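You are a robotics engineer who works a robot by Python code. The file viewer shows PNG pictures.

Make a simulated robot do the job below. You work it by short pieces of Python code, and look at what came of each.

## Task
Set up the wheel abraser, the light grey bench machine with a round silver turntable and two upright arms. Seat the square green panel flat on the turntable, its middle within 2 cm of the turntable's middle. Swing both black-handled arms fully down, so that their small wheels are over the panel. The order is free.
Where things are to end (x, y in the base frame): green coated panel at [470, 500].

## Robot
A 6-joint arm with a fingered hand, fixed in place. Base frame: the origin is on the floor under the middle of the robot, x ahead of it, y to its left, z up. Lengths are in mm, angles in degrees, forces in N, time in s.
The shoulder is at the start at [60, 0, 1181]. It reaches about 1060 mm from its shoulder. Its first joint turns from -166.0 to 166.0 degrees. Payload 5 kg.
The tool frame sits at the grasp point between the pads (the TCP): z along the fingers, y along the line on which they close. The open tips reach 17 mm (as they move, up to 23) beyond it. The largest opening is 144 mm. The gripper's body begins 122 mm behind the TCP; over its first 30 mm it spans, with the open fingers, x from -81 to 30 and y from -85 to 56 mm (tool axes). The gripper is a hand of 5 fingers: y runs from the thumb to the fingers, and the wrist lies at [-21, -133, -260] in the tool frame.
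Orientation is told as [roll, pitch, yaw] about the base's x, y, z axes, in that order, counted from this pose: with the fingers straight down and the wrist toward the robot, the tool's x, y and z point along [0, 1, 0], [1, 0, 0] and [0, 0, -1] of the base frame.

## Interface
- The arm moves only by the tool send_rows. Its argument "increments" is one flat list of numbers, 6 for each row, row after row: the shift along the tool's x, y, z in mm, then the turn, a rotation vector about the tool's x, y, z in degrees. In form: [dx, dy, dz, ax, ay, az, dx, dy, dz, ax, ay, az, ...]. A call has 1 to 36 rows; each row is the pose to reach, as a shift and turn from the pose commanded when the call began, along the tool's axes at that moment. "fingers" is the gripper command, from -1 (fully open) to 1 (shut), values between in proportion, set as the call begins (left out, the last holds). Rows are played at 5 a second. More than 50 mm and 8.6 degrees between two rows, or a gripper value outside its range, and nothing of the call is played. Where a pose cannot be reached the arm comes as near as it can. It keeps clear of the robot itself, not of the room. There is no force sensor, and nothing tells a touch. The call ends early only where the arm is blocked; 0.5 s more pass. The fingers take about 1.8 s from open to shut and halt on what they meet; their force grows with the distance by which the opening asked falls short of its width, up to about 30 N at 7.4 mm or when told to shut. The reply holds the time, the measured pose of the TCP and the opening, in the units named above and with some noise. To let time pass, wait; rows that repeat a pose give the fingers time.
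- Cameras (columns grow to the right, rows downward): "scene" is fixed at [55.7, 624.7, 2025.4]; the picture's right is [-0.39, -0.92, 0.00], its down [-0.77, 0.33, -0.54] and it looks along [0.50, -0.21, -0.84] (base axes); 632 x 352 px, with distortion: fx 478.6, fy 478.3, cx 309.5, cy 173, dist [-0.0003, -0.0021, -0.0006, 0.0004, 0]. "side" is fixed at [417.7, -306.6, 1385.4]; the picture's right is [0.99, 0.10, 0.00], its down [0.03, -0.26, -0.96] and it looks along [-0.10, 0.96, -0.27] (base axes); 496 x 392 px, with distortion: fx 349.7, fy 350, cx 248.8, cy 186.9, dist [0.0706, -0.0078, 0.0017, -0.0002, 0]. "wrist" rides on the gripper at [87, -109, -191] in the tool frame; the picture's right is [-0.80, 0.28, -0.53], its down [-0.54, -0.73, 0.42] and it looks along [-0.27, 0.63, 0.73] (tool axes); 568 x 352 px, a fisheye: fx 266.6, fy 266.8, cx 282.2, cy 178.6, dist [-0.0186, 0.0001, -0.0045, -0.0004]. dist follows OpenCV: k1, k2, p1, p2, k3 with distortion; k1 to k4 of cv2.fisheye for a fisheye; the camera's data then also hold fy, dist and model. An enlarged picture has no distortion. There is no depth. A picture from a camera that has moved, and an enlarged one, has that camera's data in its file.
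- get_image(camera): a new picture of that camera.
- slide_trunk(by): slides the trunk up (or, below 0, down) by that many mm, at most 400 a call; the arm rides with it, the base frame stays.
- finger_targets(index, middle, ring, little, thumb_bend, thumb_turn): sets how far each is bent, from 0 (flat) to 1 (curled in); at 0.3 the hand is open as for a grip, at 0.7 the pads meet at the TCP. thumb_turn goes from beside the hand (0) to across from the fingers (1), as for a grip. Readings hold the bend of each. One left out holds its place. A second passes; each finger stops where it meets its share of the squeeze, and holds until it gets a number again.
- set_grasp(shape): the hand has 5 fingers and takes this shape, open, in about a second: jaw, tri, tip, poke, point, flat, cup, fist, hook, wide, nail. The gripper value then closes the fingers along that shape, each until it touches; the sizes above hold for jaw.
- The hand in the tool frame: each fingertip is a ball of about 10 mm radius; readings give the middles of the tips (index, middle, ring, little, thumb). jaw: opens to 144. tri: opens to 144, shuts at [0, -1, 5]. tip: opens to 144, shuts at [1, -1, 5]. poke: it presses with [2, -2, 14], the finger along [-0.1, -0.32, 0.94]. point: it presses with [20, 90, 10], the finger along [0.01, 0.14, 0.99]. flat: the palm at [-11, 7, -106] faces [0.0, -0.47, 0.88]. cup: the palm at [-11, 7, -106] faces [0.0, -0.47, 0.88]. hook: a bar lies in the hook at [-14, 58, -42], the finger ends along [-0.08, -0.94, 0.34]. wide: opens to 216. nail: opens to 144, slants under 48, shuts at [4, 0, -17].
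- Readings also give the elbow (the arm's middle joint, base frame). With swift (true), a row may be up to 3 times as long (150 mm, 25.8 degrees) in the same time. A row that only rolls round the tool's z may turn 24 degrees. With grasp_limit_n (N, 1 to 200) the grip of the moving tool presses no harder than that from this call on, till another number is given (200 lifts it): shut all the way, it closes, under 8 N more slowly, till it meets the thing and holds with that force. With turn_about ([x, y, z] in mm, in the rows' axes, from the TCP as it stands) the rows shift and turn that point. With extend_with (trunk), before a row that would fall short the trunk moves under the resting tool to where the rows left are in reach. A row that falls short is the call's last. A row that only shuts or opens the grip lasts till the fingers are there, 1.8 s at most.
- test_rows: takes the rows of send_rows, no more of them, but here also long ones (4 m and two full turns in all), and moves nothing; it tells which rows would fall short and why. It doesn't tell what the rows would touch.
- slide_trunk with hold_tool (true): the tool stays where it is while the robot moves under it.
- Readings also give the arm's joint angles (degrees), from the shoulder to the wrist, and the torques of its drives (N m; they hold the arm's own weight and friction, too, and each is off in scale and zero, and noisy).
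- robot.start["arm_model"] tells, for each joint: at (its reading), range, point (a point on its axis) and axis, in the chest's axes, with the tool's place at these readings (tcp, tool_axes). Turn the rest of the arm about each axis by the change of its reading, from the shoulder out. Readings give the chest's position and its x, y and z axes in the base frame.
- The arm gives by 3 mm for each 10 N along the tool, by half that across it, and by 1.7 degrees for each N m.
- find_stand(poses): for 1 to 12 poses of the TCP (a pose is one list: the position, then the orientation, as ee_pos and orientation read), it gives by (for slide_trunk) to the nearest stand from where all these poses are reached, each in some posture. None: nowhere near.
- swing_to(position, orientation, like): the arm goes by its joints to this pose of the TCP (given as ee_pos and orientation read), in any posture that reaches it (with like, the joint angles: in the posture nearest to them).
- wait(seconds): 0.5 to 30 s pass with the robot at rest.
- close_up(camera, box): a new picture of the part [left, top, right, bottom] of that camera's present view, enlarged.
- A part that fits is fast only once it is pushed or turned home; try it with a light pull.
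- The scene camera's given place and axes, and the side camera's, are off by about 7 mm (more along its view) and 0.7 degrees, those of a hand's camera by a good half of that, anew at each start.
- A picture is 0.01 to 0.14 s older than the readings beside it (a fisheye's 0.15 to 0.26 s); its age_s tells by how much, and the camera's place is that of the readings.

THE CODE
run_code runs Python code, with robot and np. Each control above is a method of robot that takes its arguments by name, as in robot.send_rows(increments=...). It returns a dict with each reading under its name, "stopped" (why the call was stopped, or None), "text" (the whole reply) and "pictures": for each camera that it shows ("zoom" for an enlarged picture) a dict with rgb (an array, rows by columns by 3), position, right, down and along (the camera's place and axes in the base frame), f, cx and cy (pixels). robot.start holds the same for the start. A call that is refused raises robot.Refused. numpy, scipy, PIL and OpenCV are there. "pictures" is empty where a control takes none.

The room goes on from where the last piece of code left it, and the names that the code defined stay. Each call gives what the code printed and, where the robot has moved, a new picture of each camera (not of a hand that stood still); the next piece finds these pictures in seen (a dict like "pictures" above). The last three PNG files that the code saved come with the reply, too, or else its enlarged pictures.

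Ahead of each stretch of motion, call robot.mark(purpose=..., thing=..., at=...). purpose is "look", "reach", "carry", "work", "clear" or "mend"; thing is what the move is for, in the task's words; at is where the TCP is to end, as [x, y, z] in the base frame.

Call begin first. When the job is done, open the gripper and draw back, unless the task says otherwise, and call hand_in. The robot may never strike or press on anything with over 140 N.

Request:
begin()

```text
The code runs in /workdir/runs/start0.
clock: 0.0
ee_pos: [6.8, 622.8, 1352.3]
orientation: [0.0, 0.0, -0.1]
finger_gap: 143.7
shape: jaw
bend: [0.3, 0.3, 0.3, 0.3, 0.3, 0.97]
fingertips: [[9.5, 80.8, 4.8], [-15.9, 81.7, 5.5], [-39.6, 83.3, 0.1], [-61.5, 79.8, -25.1], [0.1, -83.0, 2.5]]
joint angles: [-107.2, 40.4, 0.0, 27.8, -112.0, 161.2, 18.2]
joint torques: [-0.86, -32.61, 1.27, -12.21, -2.48, -1.99, -0.27]
elbow: [-18.7, 245.9, 1424.8]
trunk travel left (down, up): [-590.0, 0.0]
chest position: [-1.4, 2.9, 1181.7]
chest axes: [[1.0, 0.0, 0.0008], [0.0, 1.0, -0.0023], [-0.0008, 0.0023, 1.0]]
at 0 s; pictures: scene, wrist, side
```

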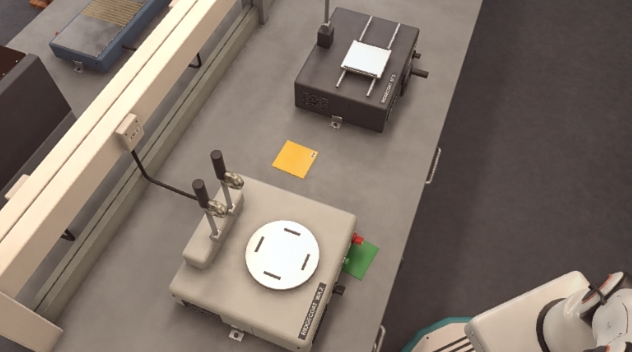

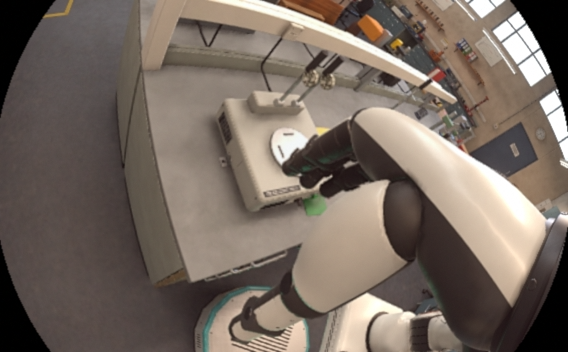

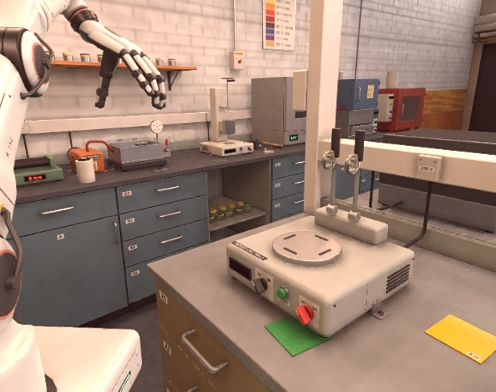

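```python
import json
print({k:v for k,v in robot.start.items() if k not in ('pictures',)})
from PIL import Image
a=robot.close_up(camera='scene',box=[150,140,400,352])
b=robot.close_up(camera='side',box=[210,110,430,370])
c=robot.close_up(camera='side',box=[235,265,355,365])
for r in (a,b,c):
    print({k:(v if k!='rgb' else v.shape) for k,v in r['pictures']['zoom'].items()})
```

```text
{'stopped': None, 'text': 'clock: 0.0\nee_pos: [6.8, 622.8, 1352.3]\norientation: [0.0, 0.0, -0.1]\nfinger_gap: 143.7\nshape: jaw\nbend: [0.3, 0.3, 0.3, 0.3, 0.3, 0.97]\nfingertips: [[9.5, 80.8, 4.8], [-15.9, 81.7, 5.5], [-39.6, 83.3, 0.1], [-61.5, 79.8, -25.1], [0.1, -83.0, 2.5]]\njoint angles: [-107.2, 40.4, 0.0, 27.8, -112.0, 161.2, 18.2]\njoint torques: [-0.86, -32.61, 1.27, -12.21, -2.48, -1.99, -0.27]\nelbow: [-18.7, 245.9, 1424.8]\ntrunk travel left (down, up): [-590.0, 0.0]\nchest position: [-1.4, 2.9, 1181.7]\nchest axes: [[1.0, 0.0, 0.0008], [0.0, 1.0, -0.0023], [-0.0008, 0.0023, 1.0]]', 'clock': 0.0, 'ee_pos': [6.8, 622.8, 1352.3], 'orientation': [0.0, 0.0, -0.1], 'finger_gap': 143.7, 'shape': 'jaw', 'bend': [0.3, 0.3, 0.3, 0.3, 0.3, 0.97], 'fingertips': [[9.5, 80.8, 4.8], [-15.9, 81.7, 5.5], [-39.6, 83.3, 0.1], [-61.5, 79.8, -25.1], [0.1, -83.0, 2.5]], 'joint angles': [-107.2, 40.4, 0.0, 27.8, -112.0, 161.2, 18.2], 'joint torques': [-0.86, -32.61, 1.27, -12.21, -2.48, -1.99, -0.27], 'elbow': [-18.7, 245.9, 1424.8], 'trunk travel left (down, up)': [-590.0, 0.0], 'chest position': [-1.4, 2.9, 1181.7], 'chest axes': [[1.0, 0.0, 0.0008], [0.0, 1.0, -0.0023], [-0.0008, 0.0023, 1.0]], 'arm_model': {'at': [-107.22, 40.44, 0.0, 27.8, -112.04, 161.19, 18.17], 'range': [[-164.0, 164.0], [-84.0, 118.0], [0.0, 0.0], [2.0, 147.0], [-164.0, 164.0], [-164.0, 164.0], [-172.0, 172.0]], 'point':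 [[60.8, -2.3, -171.4], [61.0, -2.7, 0.2], [40.7, 62.9, 81.1], [-15.6, 244.4, 244.7], [-47.3, 346.8, 329.9], [-123.9, 594.0, 434.0], [-81.9, 594.3, 378.0]], 'axis': [[-0.0008, 0.0023, -1.0], [-0.9552, -0.296, 0.0001], [0.0, 0.0, 0.0], [-0.9552, -0.296, 0.0001], [-0.2746, 0.8863, 0.3729], [0.0843, 0.8254, -0.5583], [0.6008, 0.0039, -0.7994]], 'slides': [False, False, False, False, False, False, False], 'tcp': [9.1, 616.6, 173.7], 'tool_axes': [[-0.0003, 1.0, 0.0047], [1.0, 0.0004, -0.0012], [-0.0013, 0.0047, -1.0]]}}
{'position': array([  55.7,  624.7, 2025.4]), 'right': array([-0.3929, -0.9196,  0.    ]), 'down': array([-0.7742,  0.3308, -0.5397]), 'along': array([ 0.4963, -0.212 , -0.8419]), 'f': 791.3, 'cx': 373.1, 'cy': 54.5, 'age_s': 0.039, 'rgb': (351, 632, 3)}
{'position': array([ 417.7, -306.6, 1385.4]), 'right': array([0.9948, 0.1014, 0.    ]), 'down': array([ 0.0269, -0.2637, -0.9642]), 'along': array([-0.0978,  0.9593, -0.265 ]), 'f': 530.3, 'cx': 142.4, 'cy': 116.1, 'age_s': 0.027, 'rgb': (388, 496, 3)}
{'position': array([ 417.7, -306.6, 1385.4]), 'right': array([0.9948, 0.1014, 0.    ]), 'down': array([ 0.0269, -0.2637, -0.9642]), 'along': array([-0.0978,  0.9593, -0.265 ]), 'f': 1393.3, 'cx': 65.9, 'cy': -307.5, 'age_s': 0.027, 'rgb': (388, 496, 3)}
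at 0 s; pictures: 002_zoom.png, 003_zoom.png, 004_zoom.png
```

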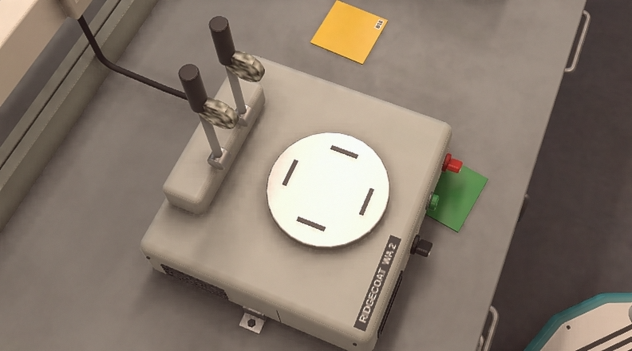

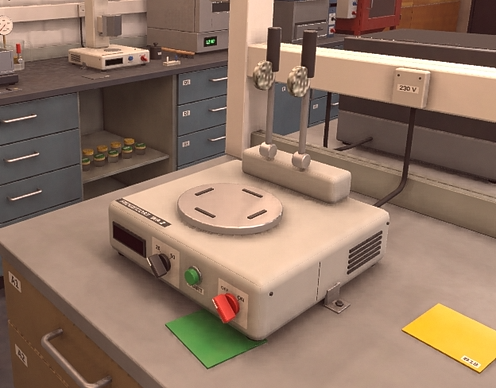

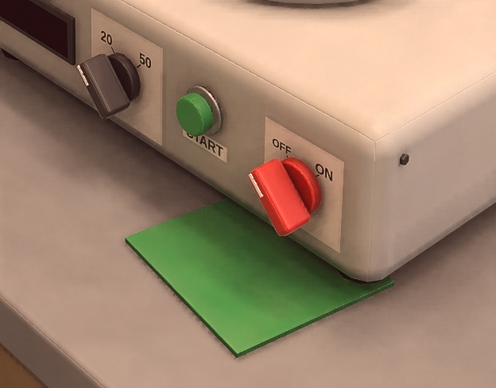

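```python
import cv2
def zoom(cam,box,name=None):
    r=robot.close_up(camera=cam,box=box)['pictures']['zoom']
    if name: Image.fromarray(r['rgb']).save(name)
    return r
Z={}
Z['sc_panel']=zoom('scene',[310,220,415,295],'sc_panel.png')
Z['sd_panel']=zoom('side',[250,290,345,365],'sd_panel.png')
Z['sc_tt']=zoom('scene',[225,210,345,300],'sc_tt.png')
for k,v in Z.items(): print(k,{kk:(vv if kk!='rgb' else vv.shape) for kk,vv in v.items()})
print({k:{kk:(vv if kk!='rgb' else vv.shape) for kk,vv in v.items()} for k,v in robot.start['pictures'].items()})
```

```text
sc_panel {'position': array([  55.7,  624.7, 2025.4]), 'right': array([-0.3929, -0.9196,  0.    ]), 'down': array([-0.7742,  0.3308, -0.5397]), 'along': array([ 0.4963, -0.212 , -0.8419]), 'f': 2237.5, 'cx': 68.1, 'cy': -219.9, 'age_s': 0.039, 'rgb': (351, 632, 3)}
sd_panel {'position': array([ 417.7, -306.6, 1385.4]), 'right': array([0.9948, 0.1014, 0.    ]), 'down': array([ 0.0269, -0.2637, -0.9642]), 'along': array([-0.0978,  0.9593, -0.265 ]), 'f': 1846.1, 'cx': -6.2, 'cy': -535.5, 'age_s': 0.027, 'rgb': (388, 496, 3)}
sc_tt {'position': array([  55.7,  624.7, 2025.4]), 'right': array([-0.3929, -0.9196,  0.    ]), 'down': array([-0.7742,  0.3308, -0.5397]), 'along': array([ 0.4963, -0.212 , -0.8419]), 'f': 1865.3, 'cx': 411.6, 'cy': -144.5, 'age_s': 0.039, 'rgb': (351, 632, 3)}
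{'scene': {'position': array([  55.7,  624.7, 2025.4]), 'right': array([-0.3929, -0.9196,  0.    ]), 'down': array([-0.7742,  0.3308, -0.5397]), 'along': array([ 0.4963, -0.212 , -0.8419]), 'f': 478.6, 'cx': 309.5, 'cy': 173.0, 'fy': 478.3, 'dist': array([-0.0003, -0.0021, -0.0006,  0.0004,  0.    ]), 'model': 'radial', 'age_s': 0.039, 'rgb': (352, 632, 3)}, 'wrist': {'position': array([-102.8,  708.9, 1543.5]), 'right': array([ 0.2835, -0.7962,  0.5345]), 'down': array([-0.7251, -0.5428, -0.4238]), 'along': array([ 0.6276, -0.2673, -0.7312]), 'f': 266.6, 'cx': 282.2, 'cy': 178.6, 'fy': 266.8, 'dist': array([-0.0186,  0.0001, -0.0045, -0.0004]), 'model': 'fisheye', 'age_s': 0.203, 'rgb': (352, 568, 3)}, 'side': {'position': array([ 417.7, -306.6, 1385.4]), 'right': array([0.9948, 0.1014, 0.    ]), 'down': array([ 0.0269, -0.2637, -0.9642]), 'along': array([-0.0978,  0.9593, -0.265 ]), 'f': 349.7, 'cx': 248.8, 'cy': 186.9, 'fy': 350.0, 'dist': array([ 0.0706, -0.0078,  0.0017, -0.0002,  0.    ]), 'model': 'radial', 'age_s': 0.027, 'rgb': (392, 496, 3)}}
at 0 s; pictures: sc_panel.png, sd_panel.png, sc_tt.png
```

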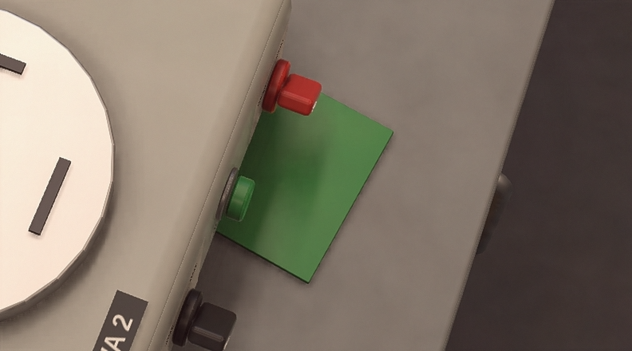

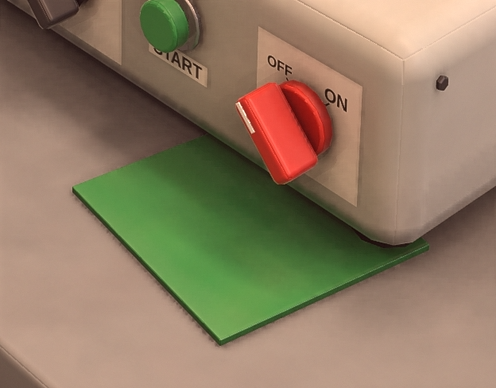

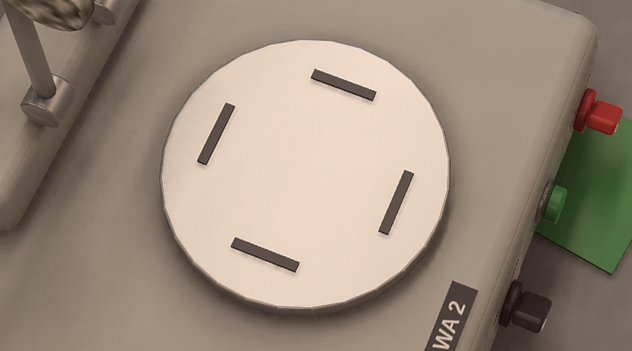

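```python
Z['sd_tt']=zoom('side',[262,215,352,285],'sd_tt.png')
Z['sd_foot']=zoom('side',[300,315,345,350],'sd_foot.png')
Z['sd_arms']=zoom('side',[290,120,410,250],'sd_arms.png')
def ray(p,uv):
    u,v=uv
    if p.get('model')=='fisheye':
        K=np.array([[p['f'],0,p['cx']],[0,p['fy'],p['cy']],[0,0,1]])
        x,y=cv2.fisheye.undistortPoints(np.array([[[u,v]]],float),K,np.array(p['dist'],float))[0,0]
    elif p.get('model')=='radial':
        K=np.array([[p['f'],0,p['cx']],[0,p['fy'],p['cy']],[0,0,1]])
        x,y=cv2.undistortPoints(np.array([[[u,v]]],float),K,np.array(p['dist'],float))[0,0]
    else:
        x,y=(u-p['cx'])/p['f'],(v-p['cy'])/p['f']
    d=np.array(p['along'])+x*np.array(p['right'])+y*np.array(p['down'])
    return np.array(p['position'],float),d/np.linalg.norm(d)
def tri(*obs):
    A=np.zeros((3,3));b=np.zeros(3);rs=[]
    for p,uv in obs:
        o,d=ray(p,uv);M=np.eye(3)-np.outer(d,d);A+=M;b+=M@o;rs.append((o,M))
    X=np.linalg.solve(A,b)
    return X.round(1),[round(float(np.linalg.norm(M@(X-o))),1) for o,M in rs]
def onz(p,uv,z):
    o,d=ray(p,uv);return (o+d*(z-o[2])/d[2]).round(1)
def proj(p,X):
    X=np.atleast_2d(np.array(X,float))-np.array(p['position'])
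    c=np.stack([X@np.array(p['right']),X@np.array(p['down']),X@np.array(p['along'])],1)
    if p.get('model')=='fisheye':
        r=np.hypot(c[:,0],c[:,1]);th=np.arctan2(r,c[:,2]);k=p['dist']
        td=th*(1+k[0]*th**2+k[1]*th**4+k[2]*th**6+k[3]*th**8)
        return np.stack([p['cx']+p['f']*td*c[:,0]/r,p['cy']+p['fy']*td*c[:,1]/r],1)
    if p.get('model')=='radial':
        K=np.array([[p['f'],0,p['cx']],[0,p['fy'],p['cy']],[0,0,1]])
        return cv2.projectPoints(c,np.zeros(3),np.zeros(3),K,np.array(p['dist'],float))[0][:,0]
    return np.stack([p['cx']+p['f']*c[:,0]/c[:,2],p['cy']+p['f']*c[:,1]/c[:,2]],1)
print(tri((Z['sc_panel'],(393.5,131.5)),(Z['sd_panel'],(220,340))))
print(tri((Z['sc_panel'],(309.5,281)),(Z['sd_panel'],(72,187))))
```

```text
(array([442.7, 266.7, 896.3]), [0.0, 0.0])
(array([383.9, 346.8, 897.7]), [0.5, 0.5])
at 0 s; pictures: sd_tt.png, sd_foot.png, sd_arms.png
```

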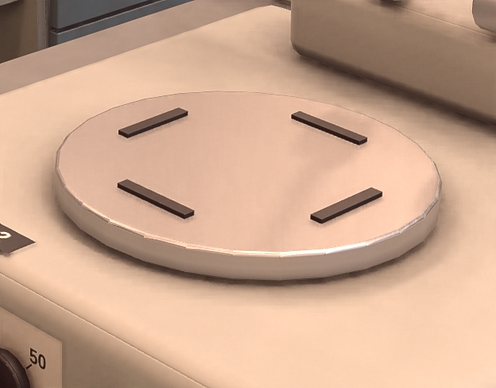

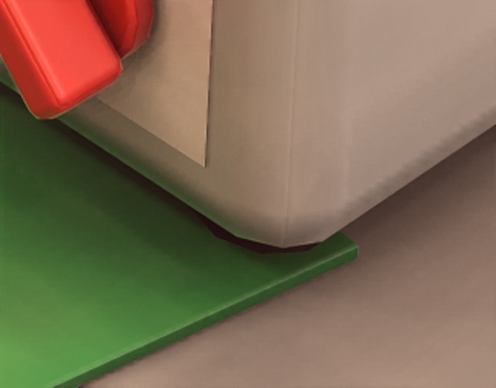

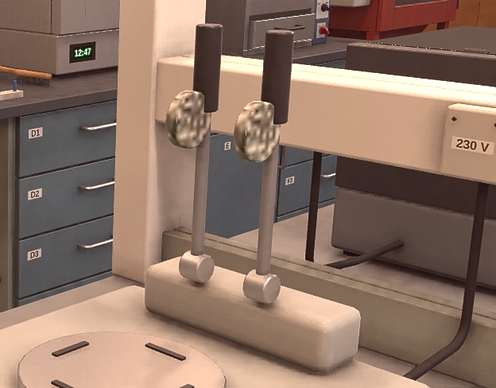

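```python
sc,sd=Z['sc_tt'],Z['sd_tt']
# ridge ends (top centre)
R={}
# scene: top ridge (near red side)=side right-front ; left ridge (back) = side right-back; bottom = side left-back; right (front)= side left-front
R['r_front']=tri((sc,(375,96.5)),(sd,(315,218)));R['r_back']=tri((sc,(313,74)),(sd,(378,191)))
R['b_r']=tri((sc,(231,105)),(sd,(363,140)));R['b_l']=tri((sc,(202,163)),(sd,(296,114.5)))
R['l_back']=tri((sc,(233,242)),(sd,(184,110)));R['l_front']=tri((sc,(298,267)),(sd,(123,132)))
R['f_l']=tri((sc,(383,233)),(sd,(122,182)));R['f_r']=tri((sc,(409,172)),(sd,(189,213)))
for k,v in R.items(): print(k,v)
P=np.array([v[0] for v in R.values()]);print(P.mean(0))
print('panel far corner',onz(Z['sd_panel'],(429,243),897), onz(Z['sd_foot'],(358,247),897))
print('foot',[onz(Z['sd_foot'],uv,897) for uv in [(212,230),(240,247),(275,253),(310,249)]])
print('edge',[onz(Z['sc_panel'],uv,894) for uv in [(553,0),(500,170),(443,350)]])
print('edge side',[onz(Z['sd_panel'],uv,894) for uv in [(0,343),(50,388)]])
print('red knob tip',tri((Z['sc_panel'],(317,100)),(Z['sd_panel'],(256,143))))
print('green btn',tri((Z['sc_panel'],(248,199)),(Z['sd_panel'],(157,24))))
Z['sc_arms']=zoom('scene',[165,140,275,270],'sc_arms.png')
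Z['sc_mach']=zoom('scene',[160,165,400,352],'sc_mach.png')
Z['sd_mach']=zoom('side',[140,190,430,392],'sd_mach.png')
```

```text
r_front (array([ 504.3,  457.2, 1015.4]), [0.9, 0.9])
r_back (array([ 533.3,  485.6, 1015.5]), [1.6, 1.6])
b_r (array([ 532.8,  537.9, 1016.6]), [1.5, 1.5])
b_l (array([ 504.7,  566.1, 1016.1]), [1.3, 1.3])
l_back (array([ 451.9,  566.2, 1016.3]), [0.9, 0.9])
l_front (array([ 423.2,  537.6, 1016.2]), [0.5, 0.5])
f_l (array([ 423.2,  485.6, 1015.1]), [0.3, 0.3])
f_r (array([ 451.7,  457.4, 1015.2]), [0.4, 0.4])
[ 478.1375  511.7    1015.8   ]
panel far corner [525.4 327.5 897. ] [525.2 326.6 897. ]
foot [array([498.7, 328.6, 897. ]), array([503.4, 324.4, 897. ]), array([509.7, 323.3, 897. ]), array([516.3, 325.1, 897. ])]
edge [array([479.3, 145.8, 894. ]), array([400.9, 223.5, 894. ]), array([325.2, 299.1, 894. ])]
edge side [array([362.3, 259.7, 894. ]), array([382.2, 239.5, 894. ])]
red knob tip (array([455.8, 311.9, 948.7]), [0.5, 0.5])
green btn (array([416.7, 371.6, 960.1]), [0.3, 0.3])
at 0 s; pictures: sc_arms.png, sc_mach.png, sd_mach.png
```

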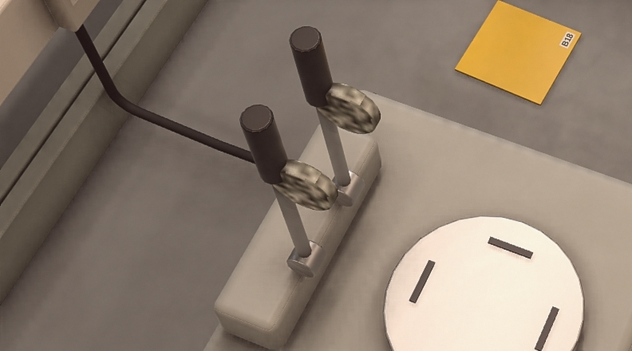

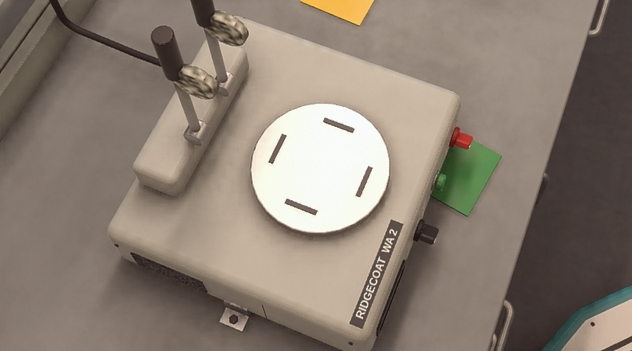

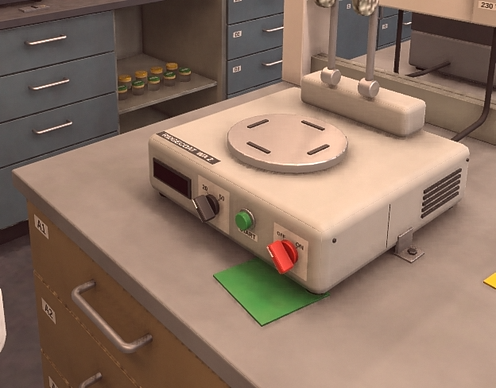

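```python
Z['sd_hand']=zoom('side',[75,20,185,120],'sd_hand.png')
Z['w0_mach']=zoom('wrist',[205,50,375,225],'w0_mach.png')
Z['w0_panel']=zoom('wrist',[270,170,350,230],'w0_panel.png')
def Rori(o):
    from scipy.spatial.transform import Rotation as Rot
    R0=np.array([[0,1,0],[1,0,0],[0,0,-1]],float).T
    return Rot.from_euler('xyz',o,degrees=True).as_matrix()@R0
s=robot.start
tips=np.array(s['ee_pos'])+np.array(s['fingertips'])@Rori(s['orientation']).T
print(tips); print(proj(Z['sd_hand'],tips))
print(proj(Z['w0_panel'],[[442.7,266.7,896.3],[383.9,346.8,897.7]]))
print(proj(Z['w0_mach'],P))
```

```text
[[  87.61645755  632.158963   1347.5       ]
 [  88.47212484  606.75743089 1346.8       ]
 [  90.03075812  583.05467446 1352.2       ]
 [  86.49254076  561.16081647 1377.4       ]
 [ -76.19969905  623.0448621  1349.8       ]]
[[367.06288848 325.67212701]
 [355.48229492 328.2763991 ]
 [344.59263355 321.28536691]
 [324.03044435 281.44817105]
 [131.7887511  321.8063269 ]]
[[399.85461206 363.85206307]
 [254.57996057 376.63029316]]
[[339.34226281 352.42694031]
 [325.22795164 320.07137667]
 [288.23500004 291.68559104]
 [259.85582215 292.59784721]
 [245.10322241 324.9245233 ]
 [259.7122022  360.36983144]
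 [300.16334002 390.10084937]
 [328.17251692 386.04705901]]
at 0 s; pictures: sd_hand.png, w0_mach.png, w0_panel.png
```

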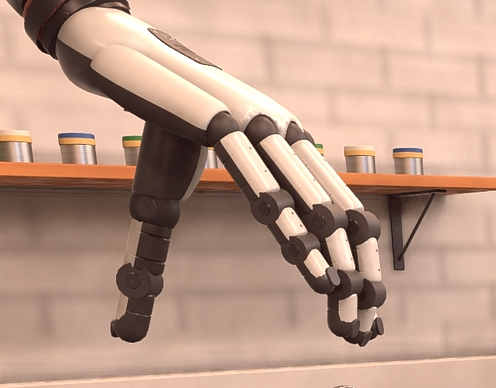

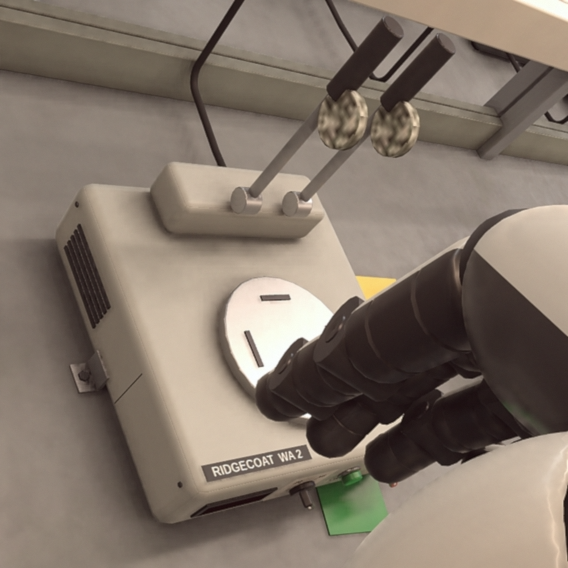

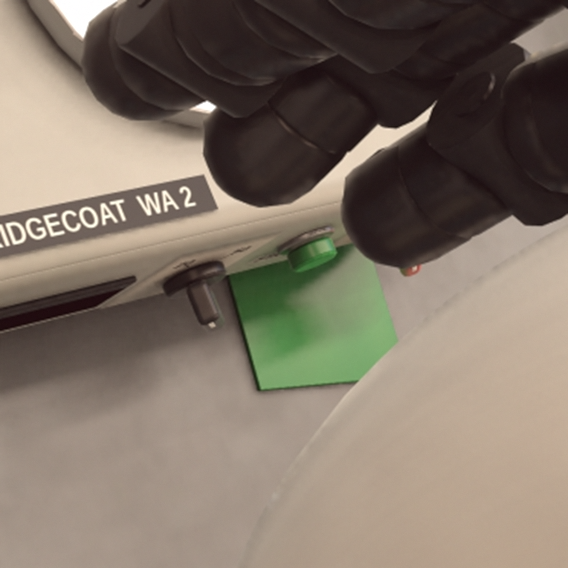

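```python
Z['w0_arms']=zoom('wrist',[268,45,353,115],'w0_arms.png')
Z['sd_arms2']=zoom('side',[305,122,385,187],'sd_arms2.png')
Z['sc_arms2']=zoom('scene',[175,145,265,245],'sc_arms2.png')
```

```text
at 0 s; pictures: w0_arms.png, sd_arms2.png, sc_arms2.png
```

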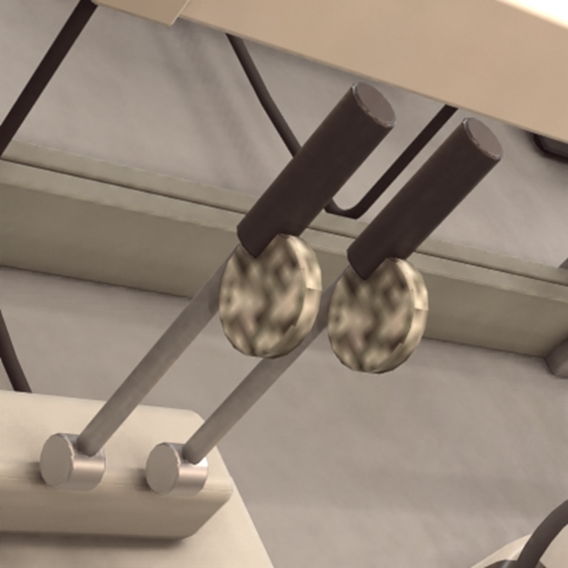

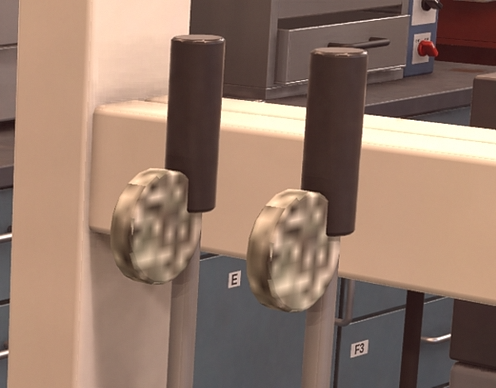

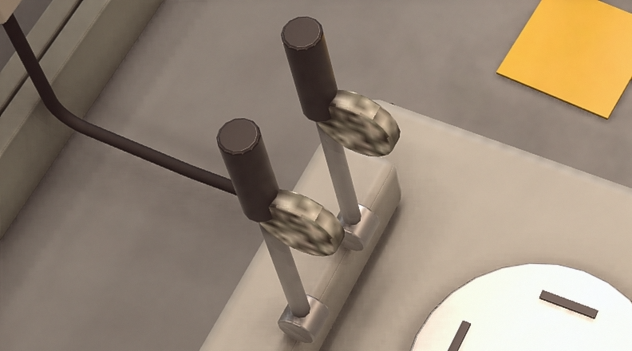

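```python
Z['sd_hinge']=zoom('side',[305,185,395,250],'sd_hinge.png')
Z['sd_tips']=zoom('side',[90,65,175,115],'sd_tips.png')
Z['w0_tt']=zoom('wrist',[255,115,325,185],'w0_tt.png')
print(proj(Z['sd_tips'],tips))
print(proj(Z['w0_tt'],tips),proj(Z['w0_panel'],tips))
```

```text
[[415.94718139 278.43730721]
 [398.41145471 282.38078414]
 [381.92196094 271.79472661]
 [350.7859982  211.47189648]
 [ 59.68712049 272.58358186]]
[[ 296.72285601  417.59375373]
 [ 439.79716437  517.51643166]
 [ 595.81223033  584.96636959]
 [ 840.46684349  616.91923518]
 [-100.50900313 1786.02483863]] [[ 151.61146345   45.14278211]
 [ 275.99196241  132.0097583 ]
 [ 411.62240487  190.64681921]
 [ 624.31092461  218.42478585]
 [-193.71885761 1234.77733689]]
at 0 s; pictures: sd_hinge.png, sd_tips.png, w0_tt.png
```

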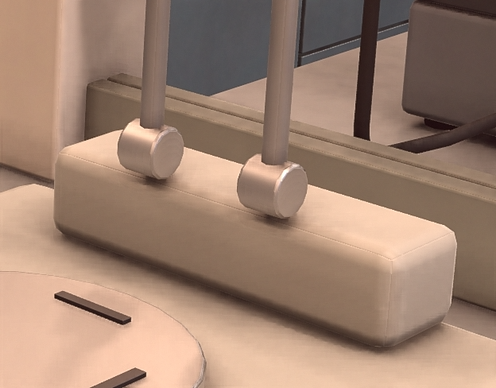

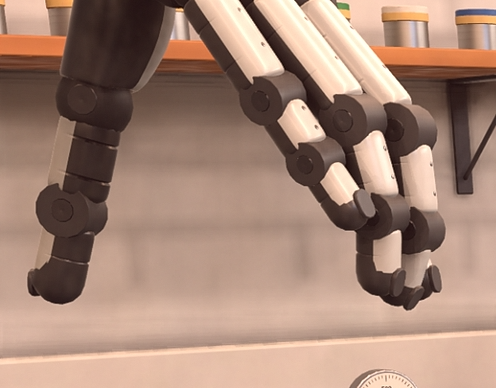

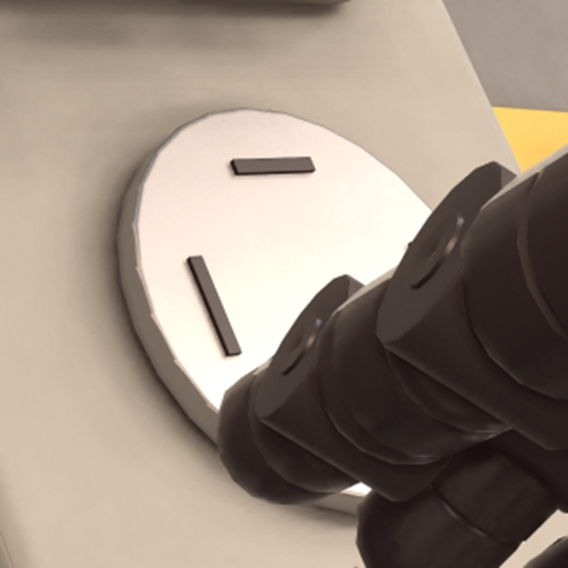

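```python
from scipy.optimize import least_squares
from scipy.spatial.transform import Rotation as Rot
np.set_printoptions(precision=1,suppress=True,linewidth=150)
OBS=[] # (cam, pic, name, uv, sigma_px(in orig px))
def add(cam,key,name,uv,s=0.3): OBS.append((cam,key,name,uv,s))
add('scene','sc_panel','A',(393.5,131.5));add('side','sd_panel','A',(220,340))
add('scene','sc_panel','B',(309.5,281));add('side','sd_panel','B',(72,187));add('wrist','w0_panel','B',(259,389))
for n,a,b in [('r_f',(375,96.5),(315,218)),('r_b',(313,74),(378,191)),('b_r',(231,105),(363,140)),('b_l',(202,163),(296,114.5)),('l_b',(233,242),(184,110)),('l_f',(298,267),(123,132)),('f_l',(383,233),(122,182)),('f_r',(409,172),(189,213))]:
    add('scene','sc_tt',n,a);add('side','sd_tt',n,b)
for n,a in [('b_r',(313,163)),('b_l',(233,166)),('l_b',(195,257.5)),('l_f',(234,352.5))]: add('wrist','w0_tt',n,a)
add('scene','sc_arms2','hL',(239,135.5));add('side','sd_arms2','hL',(198,38.5));add('wrist','w0_arms','hL',(374,105))
add('scene','sc_arms2','hR',(302,33));add('side','sd_arms2','hR',(339,51.5));add('wrist','w0_arms','hR',(483,140))
add('scene','sc_panel','btn',(248,199),.5);add('side','sd_panel','btn',(157,24),.5);add('wrist','w0_panel','btn',(314,260),.5)
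KNOWN={}
for i,(n,uv) in enumerate([('t0i',(146,58)),('t0m',(268,141)),('t0r',(405,206))]):
    KNOWN[n]=(tips[i],0.7);add('wrist','w0_panel',n,uv,0.6)
KNOWN['t0t']=(tips[4],0.7);add('side','sd_tips','t0t',(62,281),0.4)
add('side','sd_tips','t0r',(378,275),0.6)
KNOWN['t0l']=(tips[3],1.0);add('side','sd_tips','t0l',(347,210),0.6)
F0={'scene':478.6,'side':349.7,'wrist':266.6}
def corr(p,c,extra=None):
    Rm=np.stack([p['right'],p['down'],p['along']],1)
    U,_,Vt=np.linalg.svd(Rm);Rm=U@Vt
    c=c if extra is None else c+extra
    q=dict(p);q['position']=np.array(p['position'])+Rm@c[:3]
    R2=Rm@Rot.from_rotvec(np.radians(c[3:])).as_matrix()
    q['right'],q['down'],q['along']=R2.T
    return q
CAL={k:np.zeros(6) for k in F0};PT={};WEX={}
EXTRA=[]
def bundle(verbose=True):
    names=sorted({o[2] for o in OBS})
    wk=sorted({o[1].split('_')[0] for o in OBS if o[0]=='wrist'})
    x0=[CAL[k] for k in F0]+[WEX.get(k,np.zeros(6)) for k in wk]
    for n in names:
        if n in PT: x0.append(PT[n])
        elif n in KNOWN: x0.append(KNOWN[n][0])
        else: x0.append(tri(*[(Z[o[1]],o[3]) for o in OBS if o[2]==n])[0])
    x0=np.concatenate(x0)
    def unpack(x):
        C={k:x[6*i:6*i+6] for i,k in enumerate(F0)}
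        W={k:x[18+6*i:24+6*i] for i,k in enumerate(wk)}
        o=18+6*len(wk)
        return C,W,{n:x[o+3*i:o+3*i+3] for i,n in enumerate(names)}
    def res(x):
        C,W,Pn=unpack(x);r=[];cache={}
        for cam,key,n,uv,s in OBS:
            if key not in cache: cache[key]=corr(Z[key],C[cam],W[key.split('_')[0]] if cam=='wrist' else None)
            p=cache[key]
            r+=list((proj(p,Pn[n])[0]-uv)/(s*p['f']/F0[cam]))
        for k in F0:
            sg=np.array([4,4,7,.45,.45,.45])*(0.6 if k=='wrist' else 1)
            r+=list(C[k]/sg)
        for k in wk: r+=list(W[k]/np.array([.4,.4,.4,.08,.08,.08]))
        for n in names:
            if n in KNOWN: r+=list((Pn[n]-KNOWN[n][0])/KNOWN[n][1])
        rid=np.array([Pn[n] for n in ['r_f','r_b','b_r','b_l','l_b','l_f','f_l','f_r']])
        r+=list((rid[:,2]-rid[:,2].mean())/0.2)
        r+=list((rid.mean(0)[:2]-[470,500])/3.5)
        r+=[(Pn['A'][2]-Pn['B'][2])/.2,(Pn['hL'][2]-Pn['hR'][2])/.3,(np.linalg.norm(Pn['A']-Pn['B'])-100)/.4]
        for f in EXTRA: r+=list(f(Pn))
        return np.array(r)
    sol=least_squares(res,x0,loss='soft_l1',f_scale=2)
    C,W,Pn=unpack(sol.x);CAL.update(C);PT.update(Pn);WEX.update(W)
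    cov=np.linalg.inv(sol.jac.T@sol.jac);sdv=unpack(np.sqrt(np.diag(cov)))[2]
    if verbose:
        print('cost',sol.cost,len(sol.fun))
        for k in C: print(k,C[k][:3],np.round(C[k][3:],2).tolist())
        for n in names:
            if n not in KNOWN: print(n,Pn[n],'uv',uvz(Pn[n]),'+-',sdv[n])
        for i,o in enumerate(OBS):
            if np.abs(sol.fun[2*i:2*i+2]).max()>2.5: print('out',o,sol.fun[2*i:2*i+2])
        rid=np.array([Pn[n] for n in ['r_f','r_b','b_r','b_l','l_b','l_f','f_l','f_r']]);print('TT',rid.mean(0),uvz(rid.mean(0)))
q=np.sqrt(.5)
def uvz(X): X=np.array(X,float);return np.stack([q*(X[...,0]+X[...,1]),q*(X[...,1]-X[...,0]),X[...,2]],-1)
def xyz(U): U=np.array(U,float);return np.stack([q*(U[...,0]-U[...,1]),q*(U[...,0]+U[...,1]),U[...,2]],-1)
def CP(key,cam=None):
    cam=cam or {'sc':'scene','sd':'side'}.get(key[:2],'wrist')
    return corr(Z[key],CAL[cam],WEX.get(key.split('_')[0]) if cam=='wrist' else None)
bundle()
```

```text
cost 9.179215022520786 132
scene [ 0.8  0.1 -7. ] [0.08, 0.34, 0.11]
side [1.4 0.3 2.4] [-0.02, -0.23, 0.54]
wrist [ 0.2 -2.2  1.5] [-0.12, 0.19, -0.06]
A [437.8 259.9 901.6] uv [ 493.4 -125.8  901.6] +- [2.2 2.5 2.7]
B [379.4 341.  901.6] uv [509.4 -27.1 901.6] +- [2.1 2.5 2.6]
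b_l [ 501.2  560.2 1017.1] uv [ 750.5   41.7 1017.1] +- [2.2 2.2 2.2]
b_r [ 529.4  531.6 1017.2] uv [ 750.2    1.6 1017.2] +- [2.3 2.3 2.2]
btn [412.6 365.6 962.9] uv [550.3 -33.2 962.9] +- [2.1 2.4 2.5]
f_l [ 419.7  479.6 1017.1] uv [ 635.9   42.3 1017.1] +- [2.  2.2 2.2]
f_r [ 448.1  451.1 1017.1] uv [ 635.9    2.1 1017.1] +- [2.  2.2 2.2]
hL [ 548.8  628.3 1287.1] uv [ 832.3   56.3 1287.1] +- [2.2 2.1 1.9]
hR [ 598.2  578.6 1287.1] uv [ 832.1  -13.9 1287.1] +- [2.4 2.2 1.9]
l_b [ 448.5  560.1 1017.2] uv [ 713.2   78.9 1017.2] +- [2.1 2.1 2.2]
l_f [ 420.   531.8 1017.2] uv [ 673.    79.1 1017.2] +- [1.9 2.1 2.2]
r_b [ 529.4  479.  1017.1] uv [ 713.1  -35.6 1017.1] +- [2.3 2.3 2.2]
r_f [ 500.5  450.6 1017.1] uv [ 672.6  -35.3 1017.1] +- [2.2 2.3 2.2]
TT [ 474.6  505.5 1017.1] [ 693.    21.9 1017.1]
at 0 s; pictures: none, as the robot has not moved
```

```python
zb=898.6
print('edge sc',[uvz(onz(CP('sc_panel'),uv,zb-2)) for uv in [(553,0),(500,170),(443,350)]])
print('edge sd',[uvz(onz(CP('sd_panel'),uv,zb)) for uv in [(0,343),(50,388)]])
print('C',uvz(onz(CP('sd_panel'),(429,243),zb+3)))
def T(*o): 
    X,e=tri(*[(CP(k),uv) for k,uv in o]);return uvz(X),e
print('red tip',T(('sc_panel',(317,100)),('sd_panel',(256,143))))
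print('hingeL',T(('sc_arms2',(303,318)),('sd_hinge',(151,151)),('w0_arms',(73,462))))
print('hingeR',T(('sc_arms2',(356,228)),('sd_hinge',(272,188)),('w0_arms',(177,469))))
print('wheelL',T(('sc_arms2',(305,222)),('sd_arms2',(156,226)),('w0_arms',(271,296))))
print('wheelR',T(('sc_arms2',(363,123)),('sd_arms2',(293,251)),('w0_arms',(379,316))))
def onv(p,uv,v):
    o,d=ray(p,uv);o=uvz(o);d=uvz(d);return (o+d*(v-o[1])/d[1]).round(1)
def onu(p,uv,u):
    o,d=ray(p,uv);o=uvz(o);d=uvz(d);return (o+d*(u-o[0])/d[0]).round(1)
print('handle bottom',onv(CP('sd_arms2'),(328,232),-14),'width',onu(CP('sd_arms2'),(311,53),832),onu(CP('sd_arms2'),(367,53),832))
Z['sd_edge']=zoom('side',[140,250,330,392],'sd_edge.png')
Z['sc_edge']=zoom('scene',[330,190,450,352],'sc_edge.png')
Z['w0_edge']=zoom('wrist',[170,180,330,300],'w0_edge.png')
```

```text
edge sc [array([ 433. , -238.4,  896.6]), array([ 433.1, -127.5,  896.6]), array([433.5, -19.9, 896.6])]
edge sd [array([433.5, -73.4, 898.6]), array([ 433.2, -101.5,  898.6])]
C [ 593.1 -141.1  901.6]
red tip (array([ 534.9, -103.3,  952.5]), [0.6, 0.6])
hingeL (array([ 834.2,   56.4, 1065.6]), [0.4, 0.7, 0.5])
hingeR (array([ 833.2,  -13.8, 1065.9]), [0.8, 0.5, 1.1])
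wheelL (array([ 809.1,   55.6, 1207.8]), [0.9, 0.1, 0.9])
wheelR (array([ 808.6,  -14.8, 1207.7]), [1.0, 0.1, 1.1])
handle bottom [ 833.6  -14.  1212.1] width [ 832.    -0.9 1285.4] [ 832.   -27.  1287.4]
at 0 s; pictures: sd_edge.png, sc_edge.png, w0_edge.png
```

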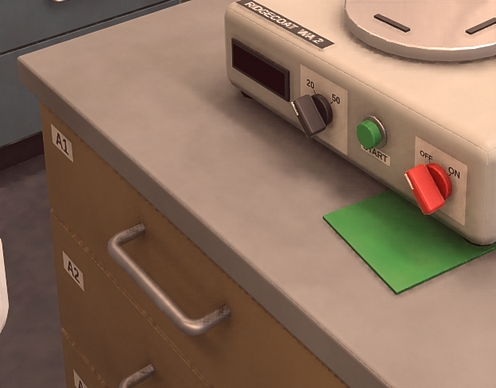

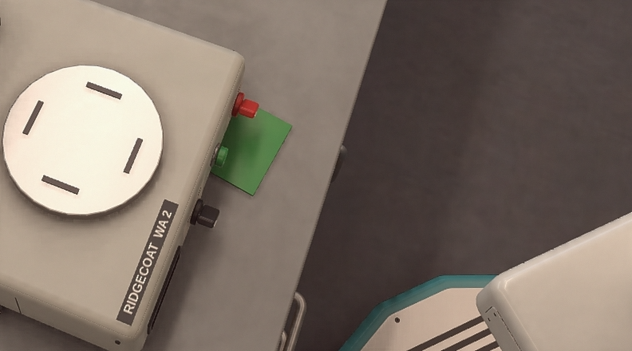

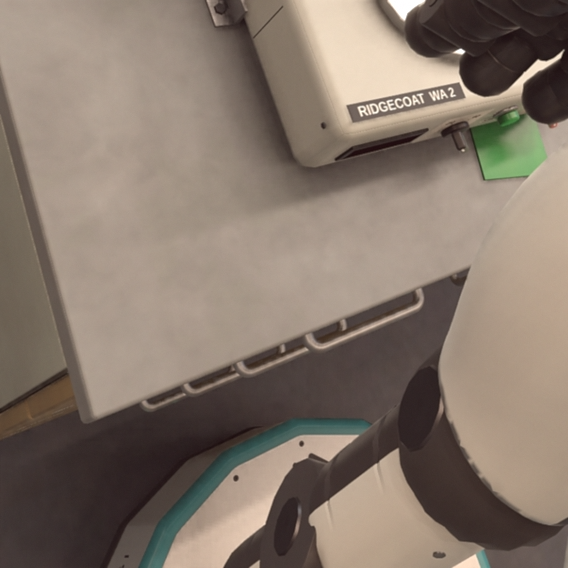

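```python
R0=Rori(s['orientation']);p0=np.array(s['ee_pos'])
def tool_ray(key,uv,R=R0,p=p0):
    o,d=ray(CP(key),uv);return R.T@(o-p),R.T@d
for nm,a,b in [('IP',(63,210),(288,522)),('MCP',(82,100),(420,412))]:
    o,d=tool_ray('sd_tips',a);X=o+d*(-12-o[0])/d[0]
    o2,d2=tool_ray('w0_edge',b);X2=o2+d2*(X[2]-o2[2])/d2[2]
    print(nm,X,X2)
for nm,a in [('idx PIP',(408,128)),('idx DIP',(420,230)),('mid DIP',(385,215))]:
    o,d=tool_ray('sd_tips',a);print(nm,o+d*(0-o[0])/d[0])
# machine face
print('screw',T(('sc_edge',(119,342)),('w0_edge',(324,126))))
print('face via label', [onu(CP('sd_panel'),uv,565) for uv in [(259,27),(362,86),(358,207)]])
print('btn ring',T(('sc_panel',(229,195)),('sd_panel',(178,22)),('w0_panel',(309,244))))
print('black knob',T(('sc_panel',(232,335)),('sd_edge',(304,119)),('w0_panel',(208,318))))
def pose(U,yaw): return list(map(float,xyz(U)))+[0,0,yaw]
print(robot.find_stand(poses=[pose([520,-79,921],-54),pose([415,-79,915],-50),pose([665,22,1030],-45),pose([665,22,1100],-45)]))
```

```text
IP [-12.  -71.2 -27.8] [ 14.3 -78.  -27.8]
MCP [-12.  -56.5 -74.3] [ 19.6 -64.6 -74.3]
idx PIP [  0.   85.7 -61. ]
idx DIP [  0.   87.7 -17.7]
mid DIP [  0.   72.2 -24.2]
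screw (array([581.9, 193. , 981.3]), [0.6, 0.6])
face via label [array([565. , -75.2, 976. ]), array([ 565. , -127.3,  976.3]), array([ 565. , -128.2,  924.1])]
btn ring (array([559.7, -34.5, 960.8]), [1.3, 0.7, 1.2])
black knob (array([537.9,  31.6, 951.7]), [2.9, 1.3, 1.8])
{'stopped': None, 'text': 'by: 0.0', 'by': 0.0, 'pictures': {}}
at 0 s; pictures: scene, wrist, side
```

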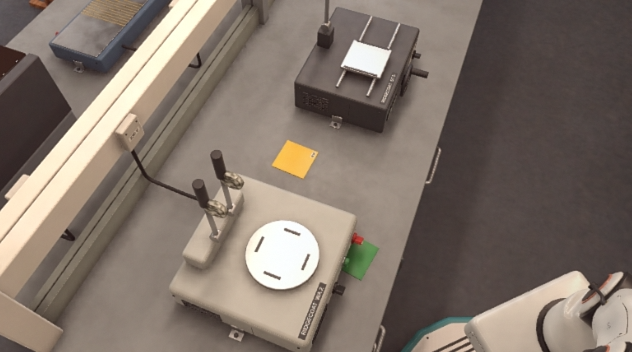

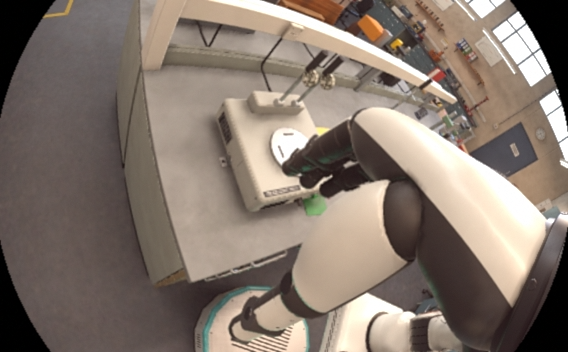

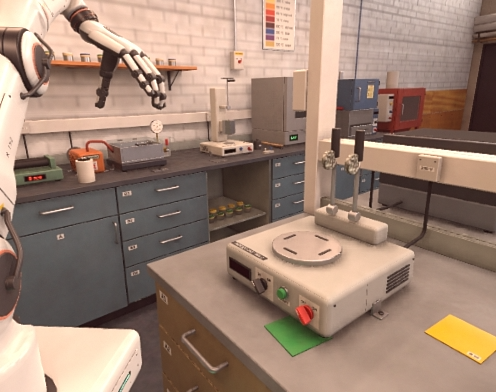

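```python
from scipy.interpolate import CubicSpline, PchipInterpolator
AM=s['arm_model'];CH0=np.array(s['chest position']);CHR=np.array(s['chest axes']).T
def fk(qd,ch=CH0):
    Rm=np.eye(3);t=np.zeros(3);pts=[]
    for i in range(7):
        a=np.array(AM['axis'][i]);p=np.array(AM['point'][i]);pts.append(Rm@p+t)
        if np.linalg.norm(a)<.5: continue
        Ri=Rot.from_rotvec(np.radians(qd[i]-AM['at'][i])*a/np.linalg.norm(a)).as_matrix()
        t=Rm@(p-Ri@p)+t;Rm=Rm@Ri
    return ch+CHR@(Rm@np.array(AM['tcp'])+t),CHR@Rm@np.array(AM['tool_axes']).T,ch+np.array(pts)@CHR.T
def ik(p,Rm,q0,ch=CH0):
    idx=[0,1,3,4,5,6]
    def f(x):
        qq=np.zeros(7);qq[idx]=x;a,b,_=fk(qq,ch)
        return np.r_[a-p,300*Rot.from_matrix(b@Rm.T).as_rotvec()]
    r=least_squares(f,np.array(q0)[idx]);qq=np.zeros(7);qq[idx]=r.x
    return qq,np.linalg.norm(r.fun)
CMD=[np.array(s['ee_pos'],float),Rori([0,0,-0.05])]
LAST=s
def rows_of(poses):
    out=[]
    for p,Rm in poses:
        out+=list(CMD[1].T@(p-CMD[0]))+list(np.degrees(Rot.from_matrix(CMD[1].T@Rm).as_rotvec()))
    return [round(float(x),3) for x in out]
def path(wps,n,ease=True):
    ps=np.array([CMD[0]]+[w[0] for w in wps]);rv=np.array([np.zeros(3)]+[Rot.from_matrix(CMD[1].T@w[1]).as_rotvec() for w in wps])
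    d=np.r_[0,np.cumsum(np.maximum(np.linalg.norm(np.diff(ps,axis=0),axis=1),330*np.linalg.norm(np.diff(rv,axis=0),axis=1))+1e-6)]
    f=PchipInterpolator(d/d[-1],np.c_[uvz(ps),rv])
    t=np.arange(1,n+1)/n
    if ease: t=0.25*t+0.75*(0.5-0.5*np.cos(np.pi*t))
    Y=f(t)
    return [(xyz(y[:3]),CMD[1]@Rot.from_rotvec(y[3:]).as_matrix()) for y in Y]
def show(r):
    print('t',r['clock'],'stopped',r['stopped'],'uvz',uvz(r['ee_pos']),'cmd',uvz(CMD[0]),'ori',r['orientation'],'gap',r['finger_gap'])
    print(' tips',r['fingertips'],'bend',r['bend']);print(' q',r['joint angles'],'tau',r['joint torques'],'chest',r['chest position'])
def run(poses,**kw):
    global LAST
    r=robot.send_rows(increments=rows_of(poses),**kw)
    CMD[0],CMD[1]=poses[-1][0].copy(),poses[-1][1].copy();LAST=r;show(r)
    if r['stopped']: print(r['text'])
    return r
def check(poses,every=3):
    qq=np.array(LAST['joint angles']);prev=CMD
    ms=ma=0
    for i,(p,Rm) in enumerate(poses):
        ms=max(ms,np.linalg.norm(p-prev[0]));ma=max(ma,np.degrees(Rot.from_matrix(prev[1].T@Rm).magnitude()));prev=(p,Rm)
        qq,e=ik(p,Rm,qq,np.array(LAST['chest position']))
        if i%every==0 or i==len(poses)-1:
            pts=fk(qq,np.array(LAST['chest position']))[2];print(i,uvz(p),'q',qq,'e',round(e,1),'elbow',uvz(pts[3]),'wrist',uvz(pts[5]))
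    print('max step',ms,ma);print(robot.test_rows(increments=rows_of(poses))['text'])
def W(U,yaw,pitch=0,roll=0):
    # pitch: turn about tool y, roll: about tool x
    return (xyz(U),Rori([0,0,yaw])@Rot.from_euler('yx',[pitch,roll],degrees=True).as_matrix())
pp=path([W([470,20,1110],-47),W([480,-73,990],-54.2)],20)
check(pp+[W([521,-80,922],-54.2),W([415,-80,916],-50),W([415,-80,1060],-50),W([665,22,1035],-45)],2)
```

```text
0 [ 445.6  424.2 1349.1] q [-106.6   38.1    0.    32.4 -107.9  157.4   23.9] e 0.0 elbow [ 160.7  177.4 1436. ] wrist [ 338.4  506.3 1609.4]
2 [ 447.3  384.3 1336.6] q [-104.5   29.6    0.    47.9  -97.3  147.6   39.5] e 0.0 elbow [ 148.4  137.9 1470.2] wrist [ 347.8  475.5 1596.9]
4 [ 450.   325.6 1314.1] q [-100.8   21.3    0.    63.4  -89.2  139.9   53. ] e 0.0 elbow [ 135.    94.2 1497.5] wrist [ 362.9  428.8 1574.4]
6 [ 453.6  255.  1280.3] q [-95.4  13.9   0.   78.1 -81.8 132.1  65.6] e 0.0 elbow [ 120.7   53.  1515.9] wrist [ 382.8  369.9 1540.5]
8 [ 458.1  180.  1235.8] q [-88.7   8.4   0.   91.2 -74.7 123.2  77. ] e 0.0 elbow [ 107.9   20.6 1526.2] wrist [ 405.3  304.2 1496.1]
10 [ 463.1  107.6 1184.2] q [-81.    5.5   0.  101.9 -68.7 113.2  86.8] e 0.0 elbow [ 101.3    1.  1530.3] wrist [ 427.4  237.9 1444.4]
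12 [ 468.1   43.3 1131. ] q [-73.4   5.3   0.  109.9 -64.3 103.   94.8] e 0.0 elbow [ 105.5   -7.7 1530.6] wrist [ 446.6  176.7 1391.2]
14 [ 472.6   -8.6 1080.1] q [-66.8   7.5   0.  115.  -61.5  93.5 101.4] e 0.0 elbow [ 121.   -10.4 1527.6] wrist [ 461.7  126.  1340.3]
16 [ 476.6  -44.9 1032.4] q [-62.1  11.2   0.  118.  -60.   85.2 107.2] e 0.0 elbow [ 144.8  -10.5 1521.4] wrist [ 472.4   90.1 1292.6]
18 [479.3 -67.  999.3] q [-59.2  14.5   0.  119.2 -59.6  79.9 111.2] e 0.0 elbow [ 164.9  -11.  1514.7] wrist [ 478.7   68.1 1259.5]
20 [521. -80. 922.] q [-56.5  27.9   0.  113.1 -60.   71.6 117.7] e 0.0 elbow [ 238.5   -2.2 1476.3] wrist [ 521.4   55.1 1182.2]
22 [ 415.  -80. 1060.] q [-59.9  -2.2   0.  129.4 -61.2  84.7 103.3] e 0.0 elbow [  66.8  -35.4 1537. ] wrist [ 405.5   54.7 1320.2]
23 [ 665.   22. 1035.] q [-63.2  37.6   0.   78.2 -64.4  95.5  90.8] e 0.0 elbow [ 276.7   35.  1438.5] wrist [ 643.8  155.4 1295.2]
max step 271.16231301565495 5.000000000000001
would fall short: row 1, 2, 3, 4, 5, 6, 7, 8, 9, 10, 11, 12, 13, 14, 15, 16, 17, 18, 19, 20, 21, 22, 23, 24 (row 1: the arm would meet the robot's body; short by 10.0 mm and 1.0 degrees; another posture of the arm reaches the last pose; with extend_with the robot looks for a place from which the rows are in reach)
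fingertips at the last pose, as now bent (base frame): [[520.0, 434.0, 1029.0], [503.0, 416.0, 1028.0], [487.0, 399.0, 1034.0], [470.0, 385.0, 1060.0], [397.0, 543.0, 1031.0]]
at 0 s; pictures: scene, wrist, side
```

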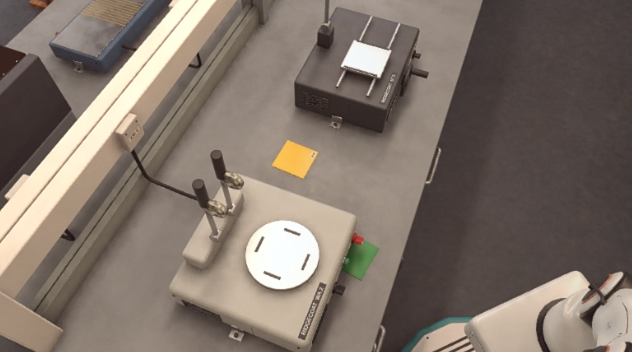

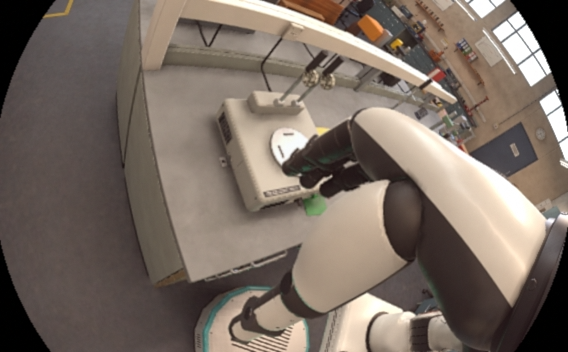

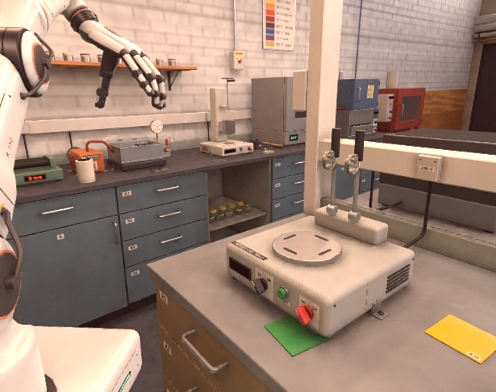

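```python
q0=np.array(s['joint angles'])
tgt=W([480,-73,990],-54.2)
q1,e=ik(*tgt,[-59.2,14.5,0,119.2,-59.6,79.9,111.2]);print(q1,e)
def jpath(q0,q1,n,tgt,expo=None):
    t=np.arange(1,n+1)/n;t=0.25*t+0.75*(0.5-0.5*np.cos(np.pi*t))
    a0,b0,_=fk(q0);out=[]
    dp=CMD[0]-a0;dr=Rot.from_matrix(CMD[1]@b0.T).as_rotvec()
    for ti in t:
        w=ti if expo is None else 1-(1-ti)**np.array(expo)
        a,b,_=fk(q0+(q1-q0)*w);out.append((a+dp*(1-ti),Rot.from_rotvec(dr*(1-ti)).as_matrix()@b))
    out[-1]=tgt
    return out
pp=jpath(q0,q1,20,tgt)
check(pp,2)
```

```text
[-58.4  15.5   0.  119.4 -59.5  78.4 112.3] 1.0565093666326046e-12
0 [ 453.4  427.2 1348.4] q [-106.4   41.5    0.    27.1 -113.9  162.4   16.7] e 0.0 elbow [ 168.6  189.4 1421.1] wrist [ 344.8  512.1 1607.1]
2 [ 481.3  396.5 1333.9] q [-103.4   39.6    0.    33.4 -109.4  156.1   23.9] e 0.0 elbow [ 176.2  175.7 1429.7] wrist [ 375.8  500.  1587.1]
4 [ 519.5  347.4 1309.9] q [ -98.8   36.9    0.    42.5 -103.7  147.7   33.6] e 0.0 elbow [ 186.2  154.9 1441.2] wrist [ 420.1  474.7 1554.6]
6 [ 558.6  282.  1274.9] q [-93.   33.7   0.   53.9 -97.  137.4  45.3] e 0.0 elbow [ 195.5  128.2 1454.5] wrist [ 468.8  431.4 1510.6]
8 [ 587.1  205.2 1228.2] q [-86.3  30.2   0.   66.6 -89.7 125.9  58.4] e 0.0 elbow [ 201.1   97.8 1468.2] wrist [ 510.5  369.8 1458.4]
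10 [ 595.7  125.3 1172.2] q [-79.4  26.5   0.   79.9 -82.1 114.1  71.9] e 0.0 elbow [ 201.4   66.9 1481.2] wrist [ 535.4  295.4 1403.3]
12 [ 581.6   52.3 1113.8] q [-72.7  23.    0.   92.5 -74.9 102.7  84.8] e 0.0 elbow [ 196.5   39.  1492.4] wrist [ 539.3  218.9 1351.3]
14 [ 550.9   -5.7 1061.5] q [-66.8  19.9   0.  103.6 -68.6  92.7  96.1] e 0.0 elbow [ 188.3   16.5 1501.2] wrist [ 526.   151.7 1307.6]
16 [ 515.8  -45.1 1021.6] q [-62.2  17.5   0.  112.2 -63.7  84.9 104.9] e 0.0 elbow [ 179.6    0.6 1507.5] wrist [ 504.8  101.3 1275.4]
18 [488.3 -67.3 996.7] q [-59.2  16.    0.  117.9 -60.4  79.8 110.7] e 0.0 elbow [ 173.    -8.9 1511.3] wrist [ 486.2   70.4 1255.6]
19 [480. -73. 990.] q [-58.4  15.5   0.  119.4 -59.5  78.4 112.3] e 0.0 elbow [ 171.1  -11.4 1512.4] wrist [ 480.4   62.1 1250.2]
max step 49.09414342194954 4.116070543594564
every row is in reach
fingertips at the last pose, as now bent (base frame): [[447.0, 226.0, 984.0], [428.0, 211.0, 983.0], [410.0, 197.0, 989.0], [390.0, 186.0, 1015.0], [344.0, 354.0, 986.0]]
at 0 s; pictures: scene, wrist, side
```

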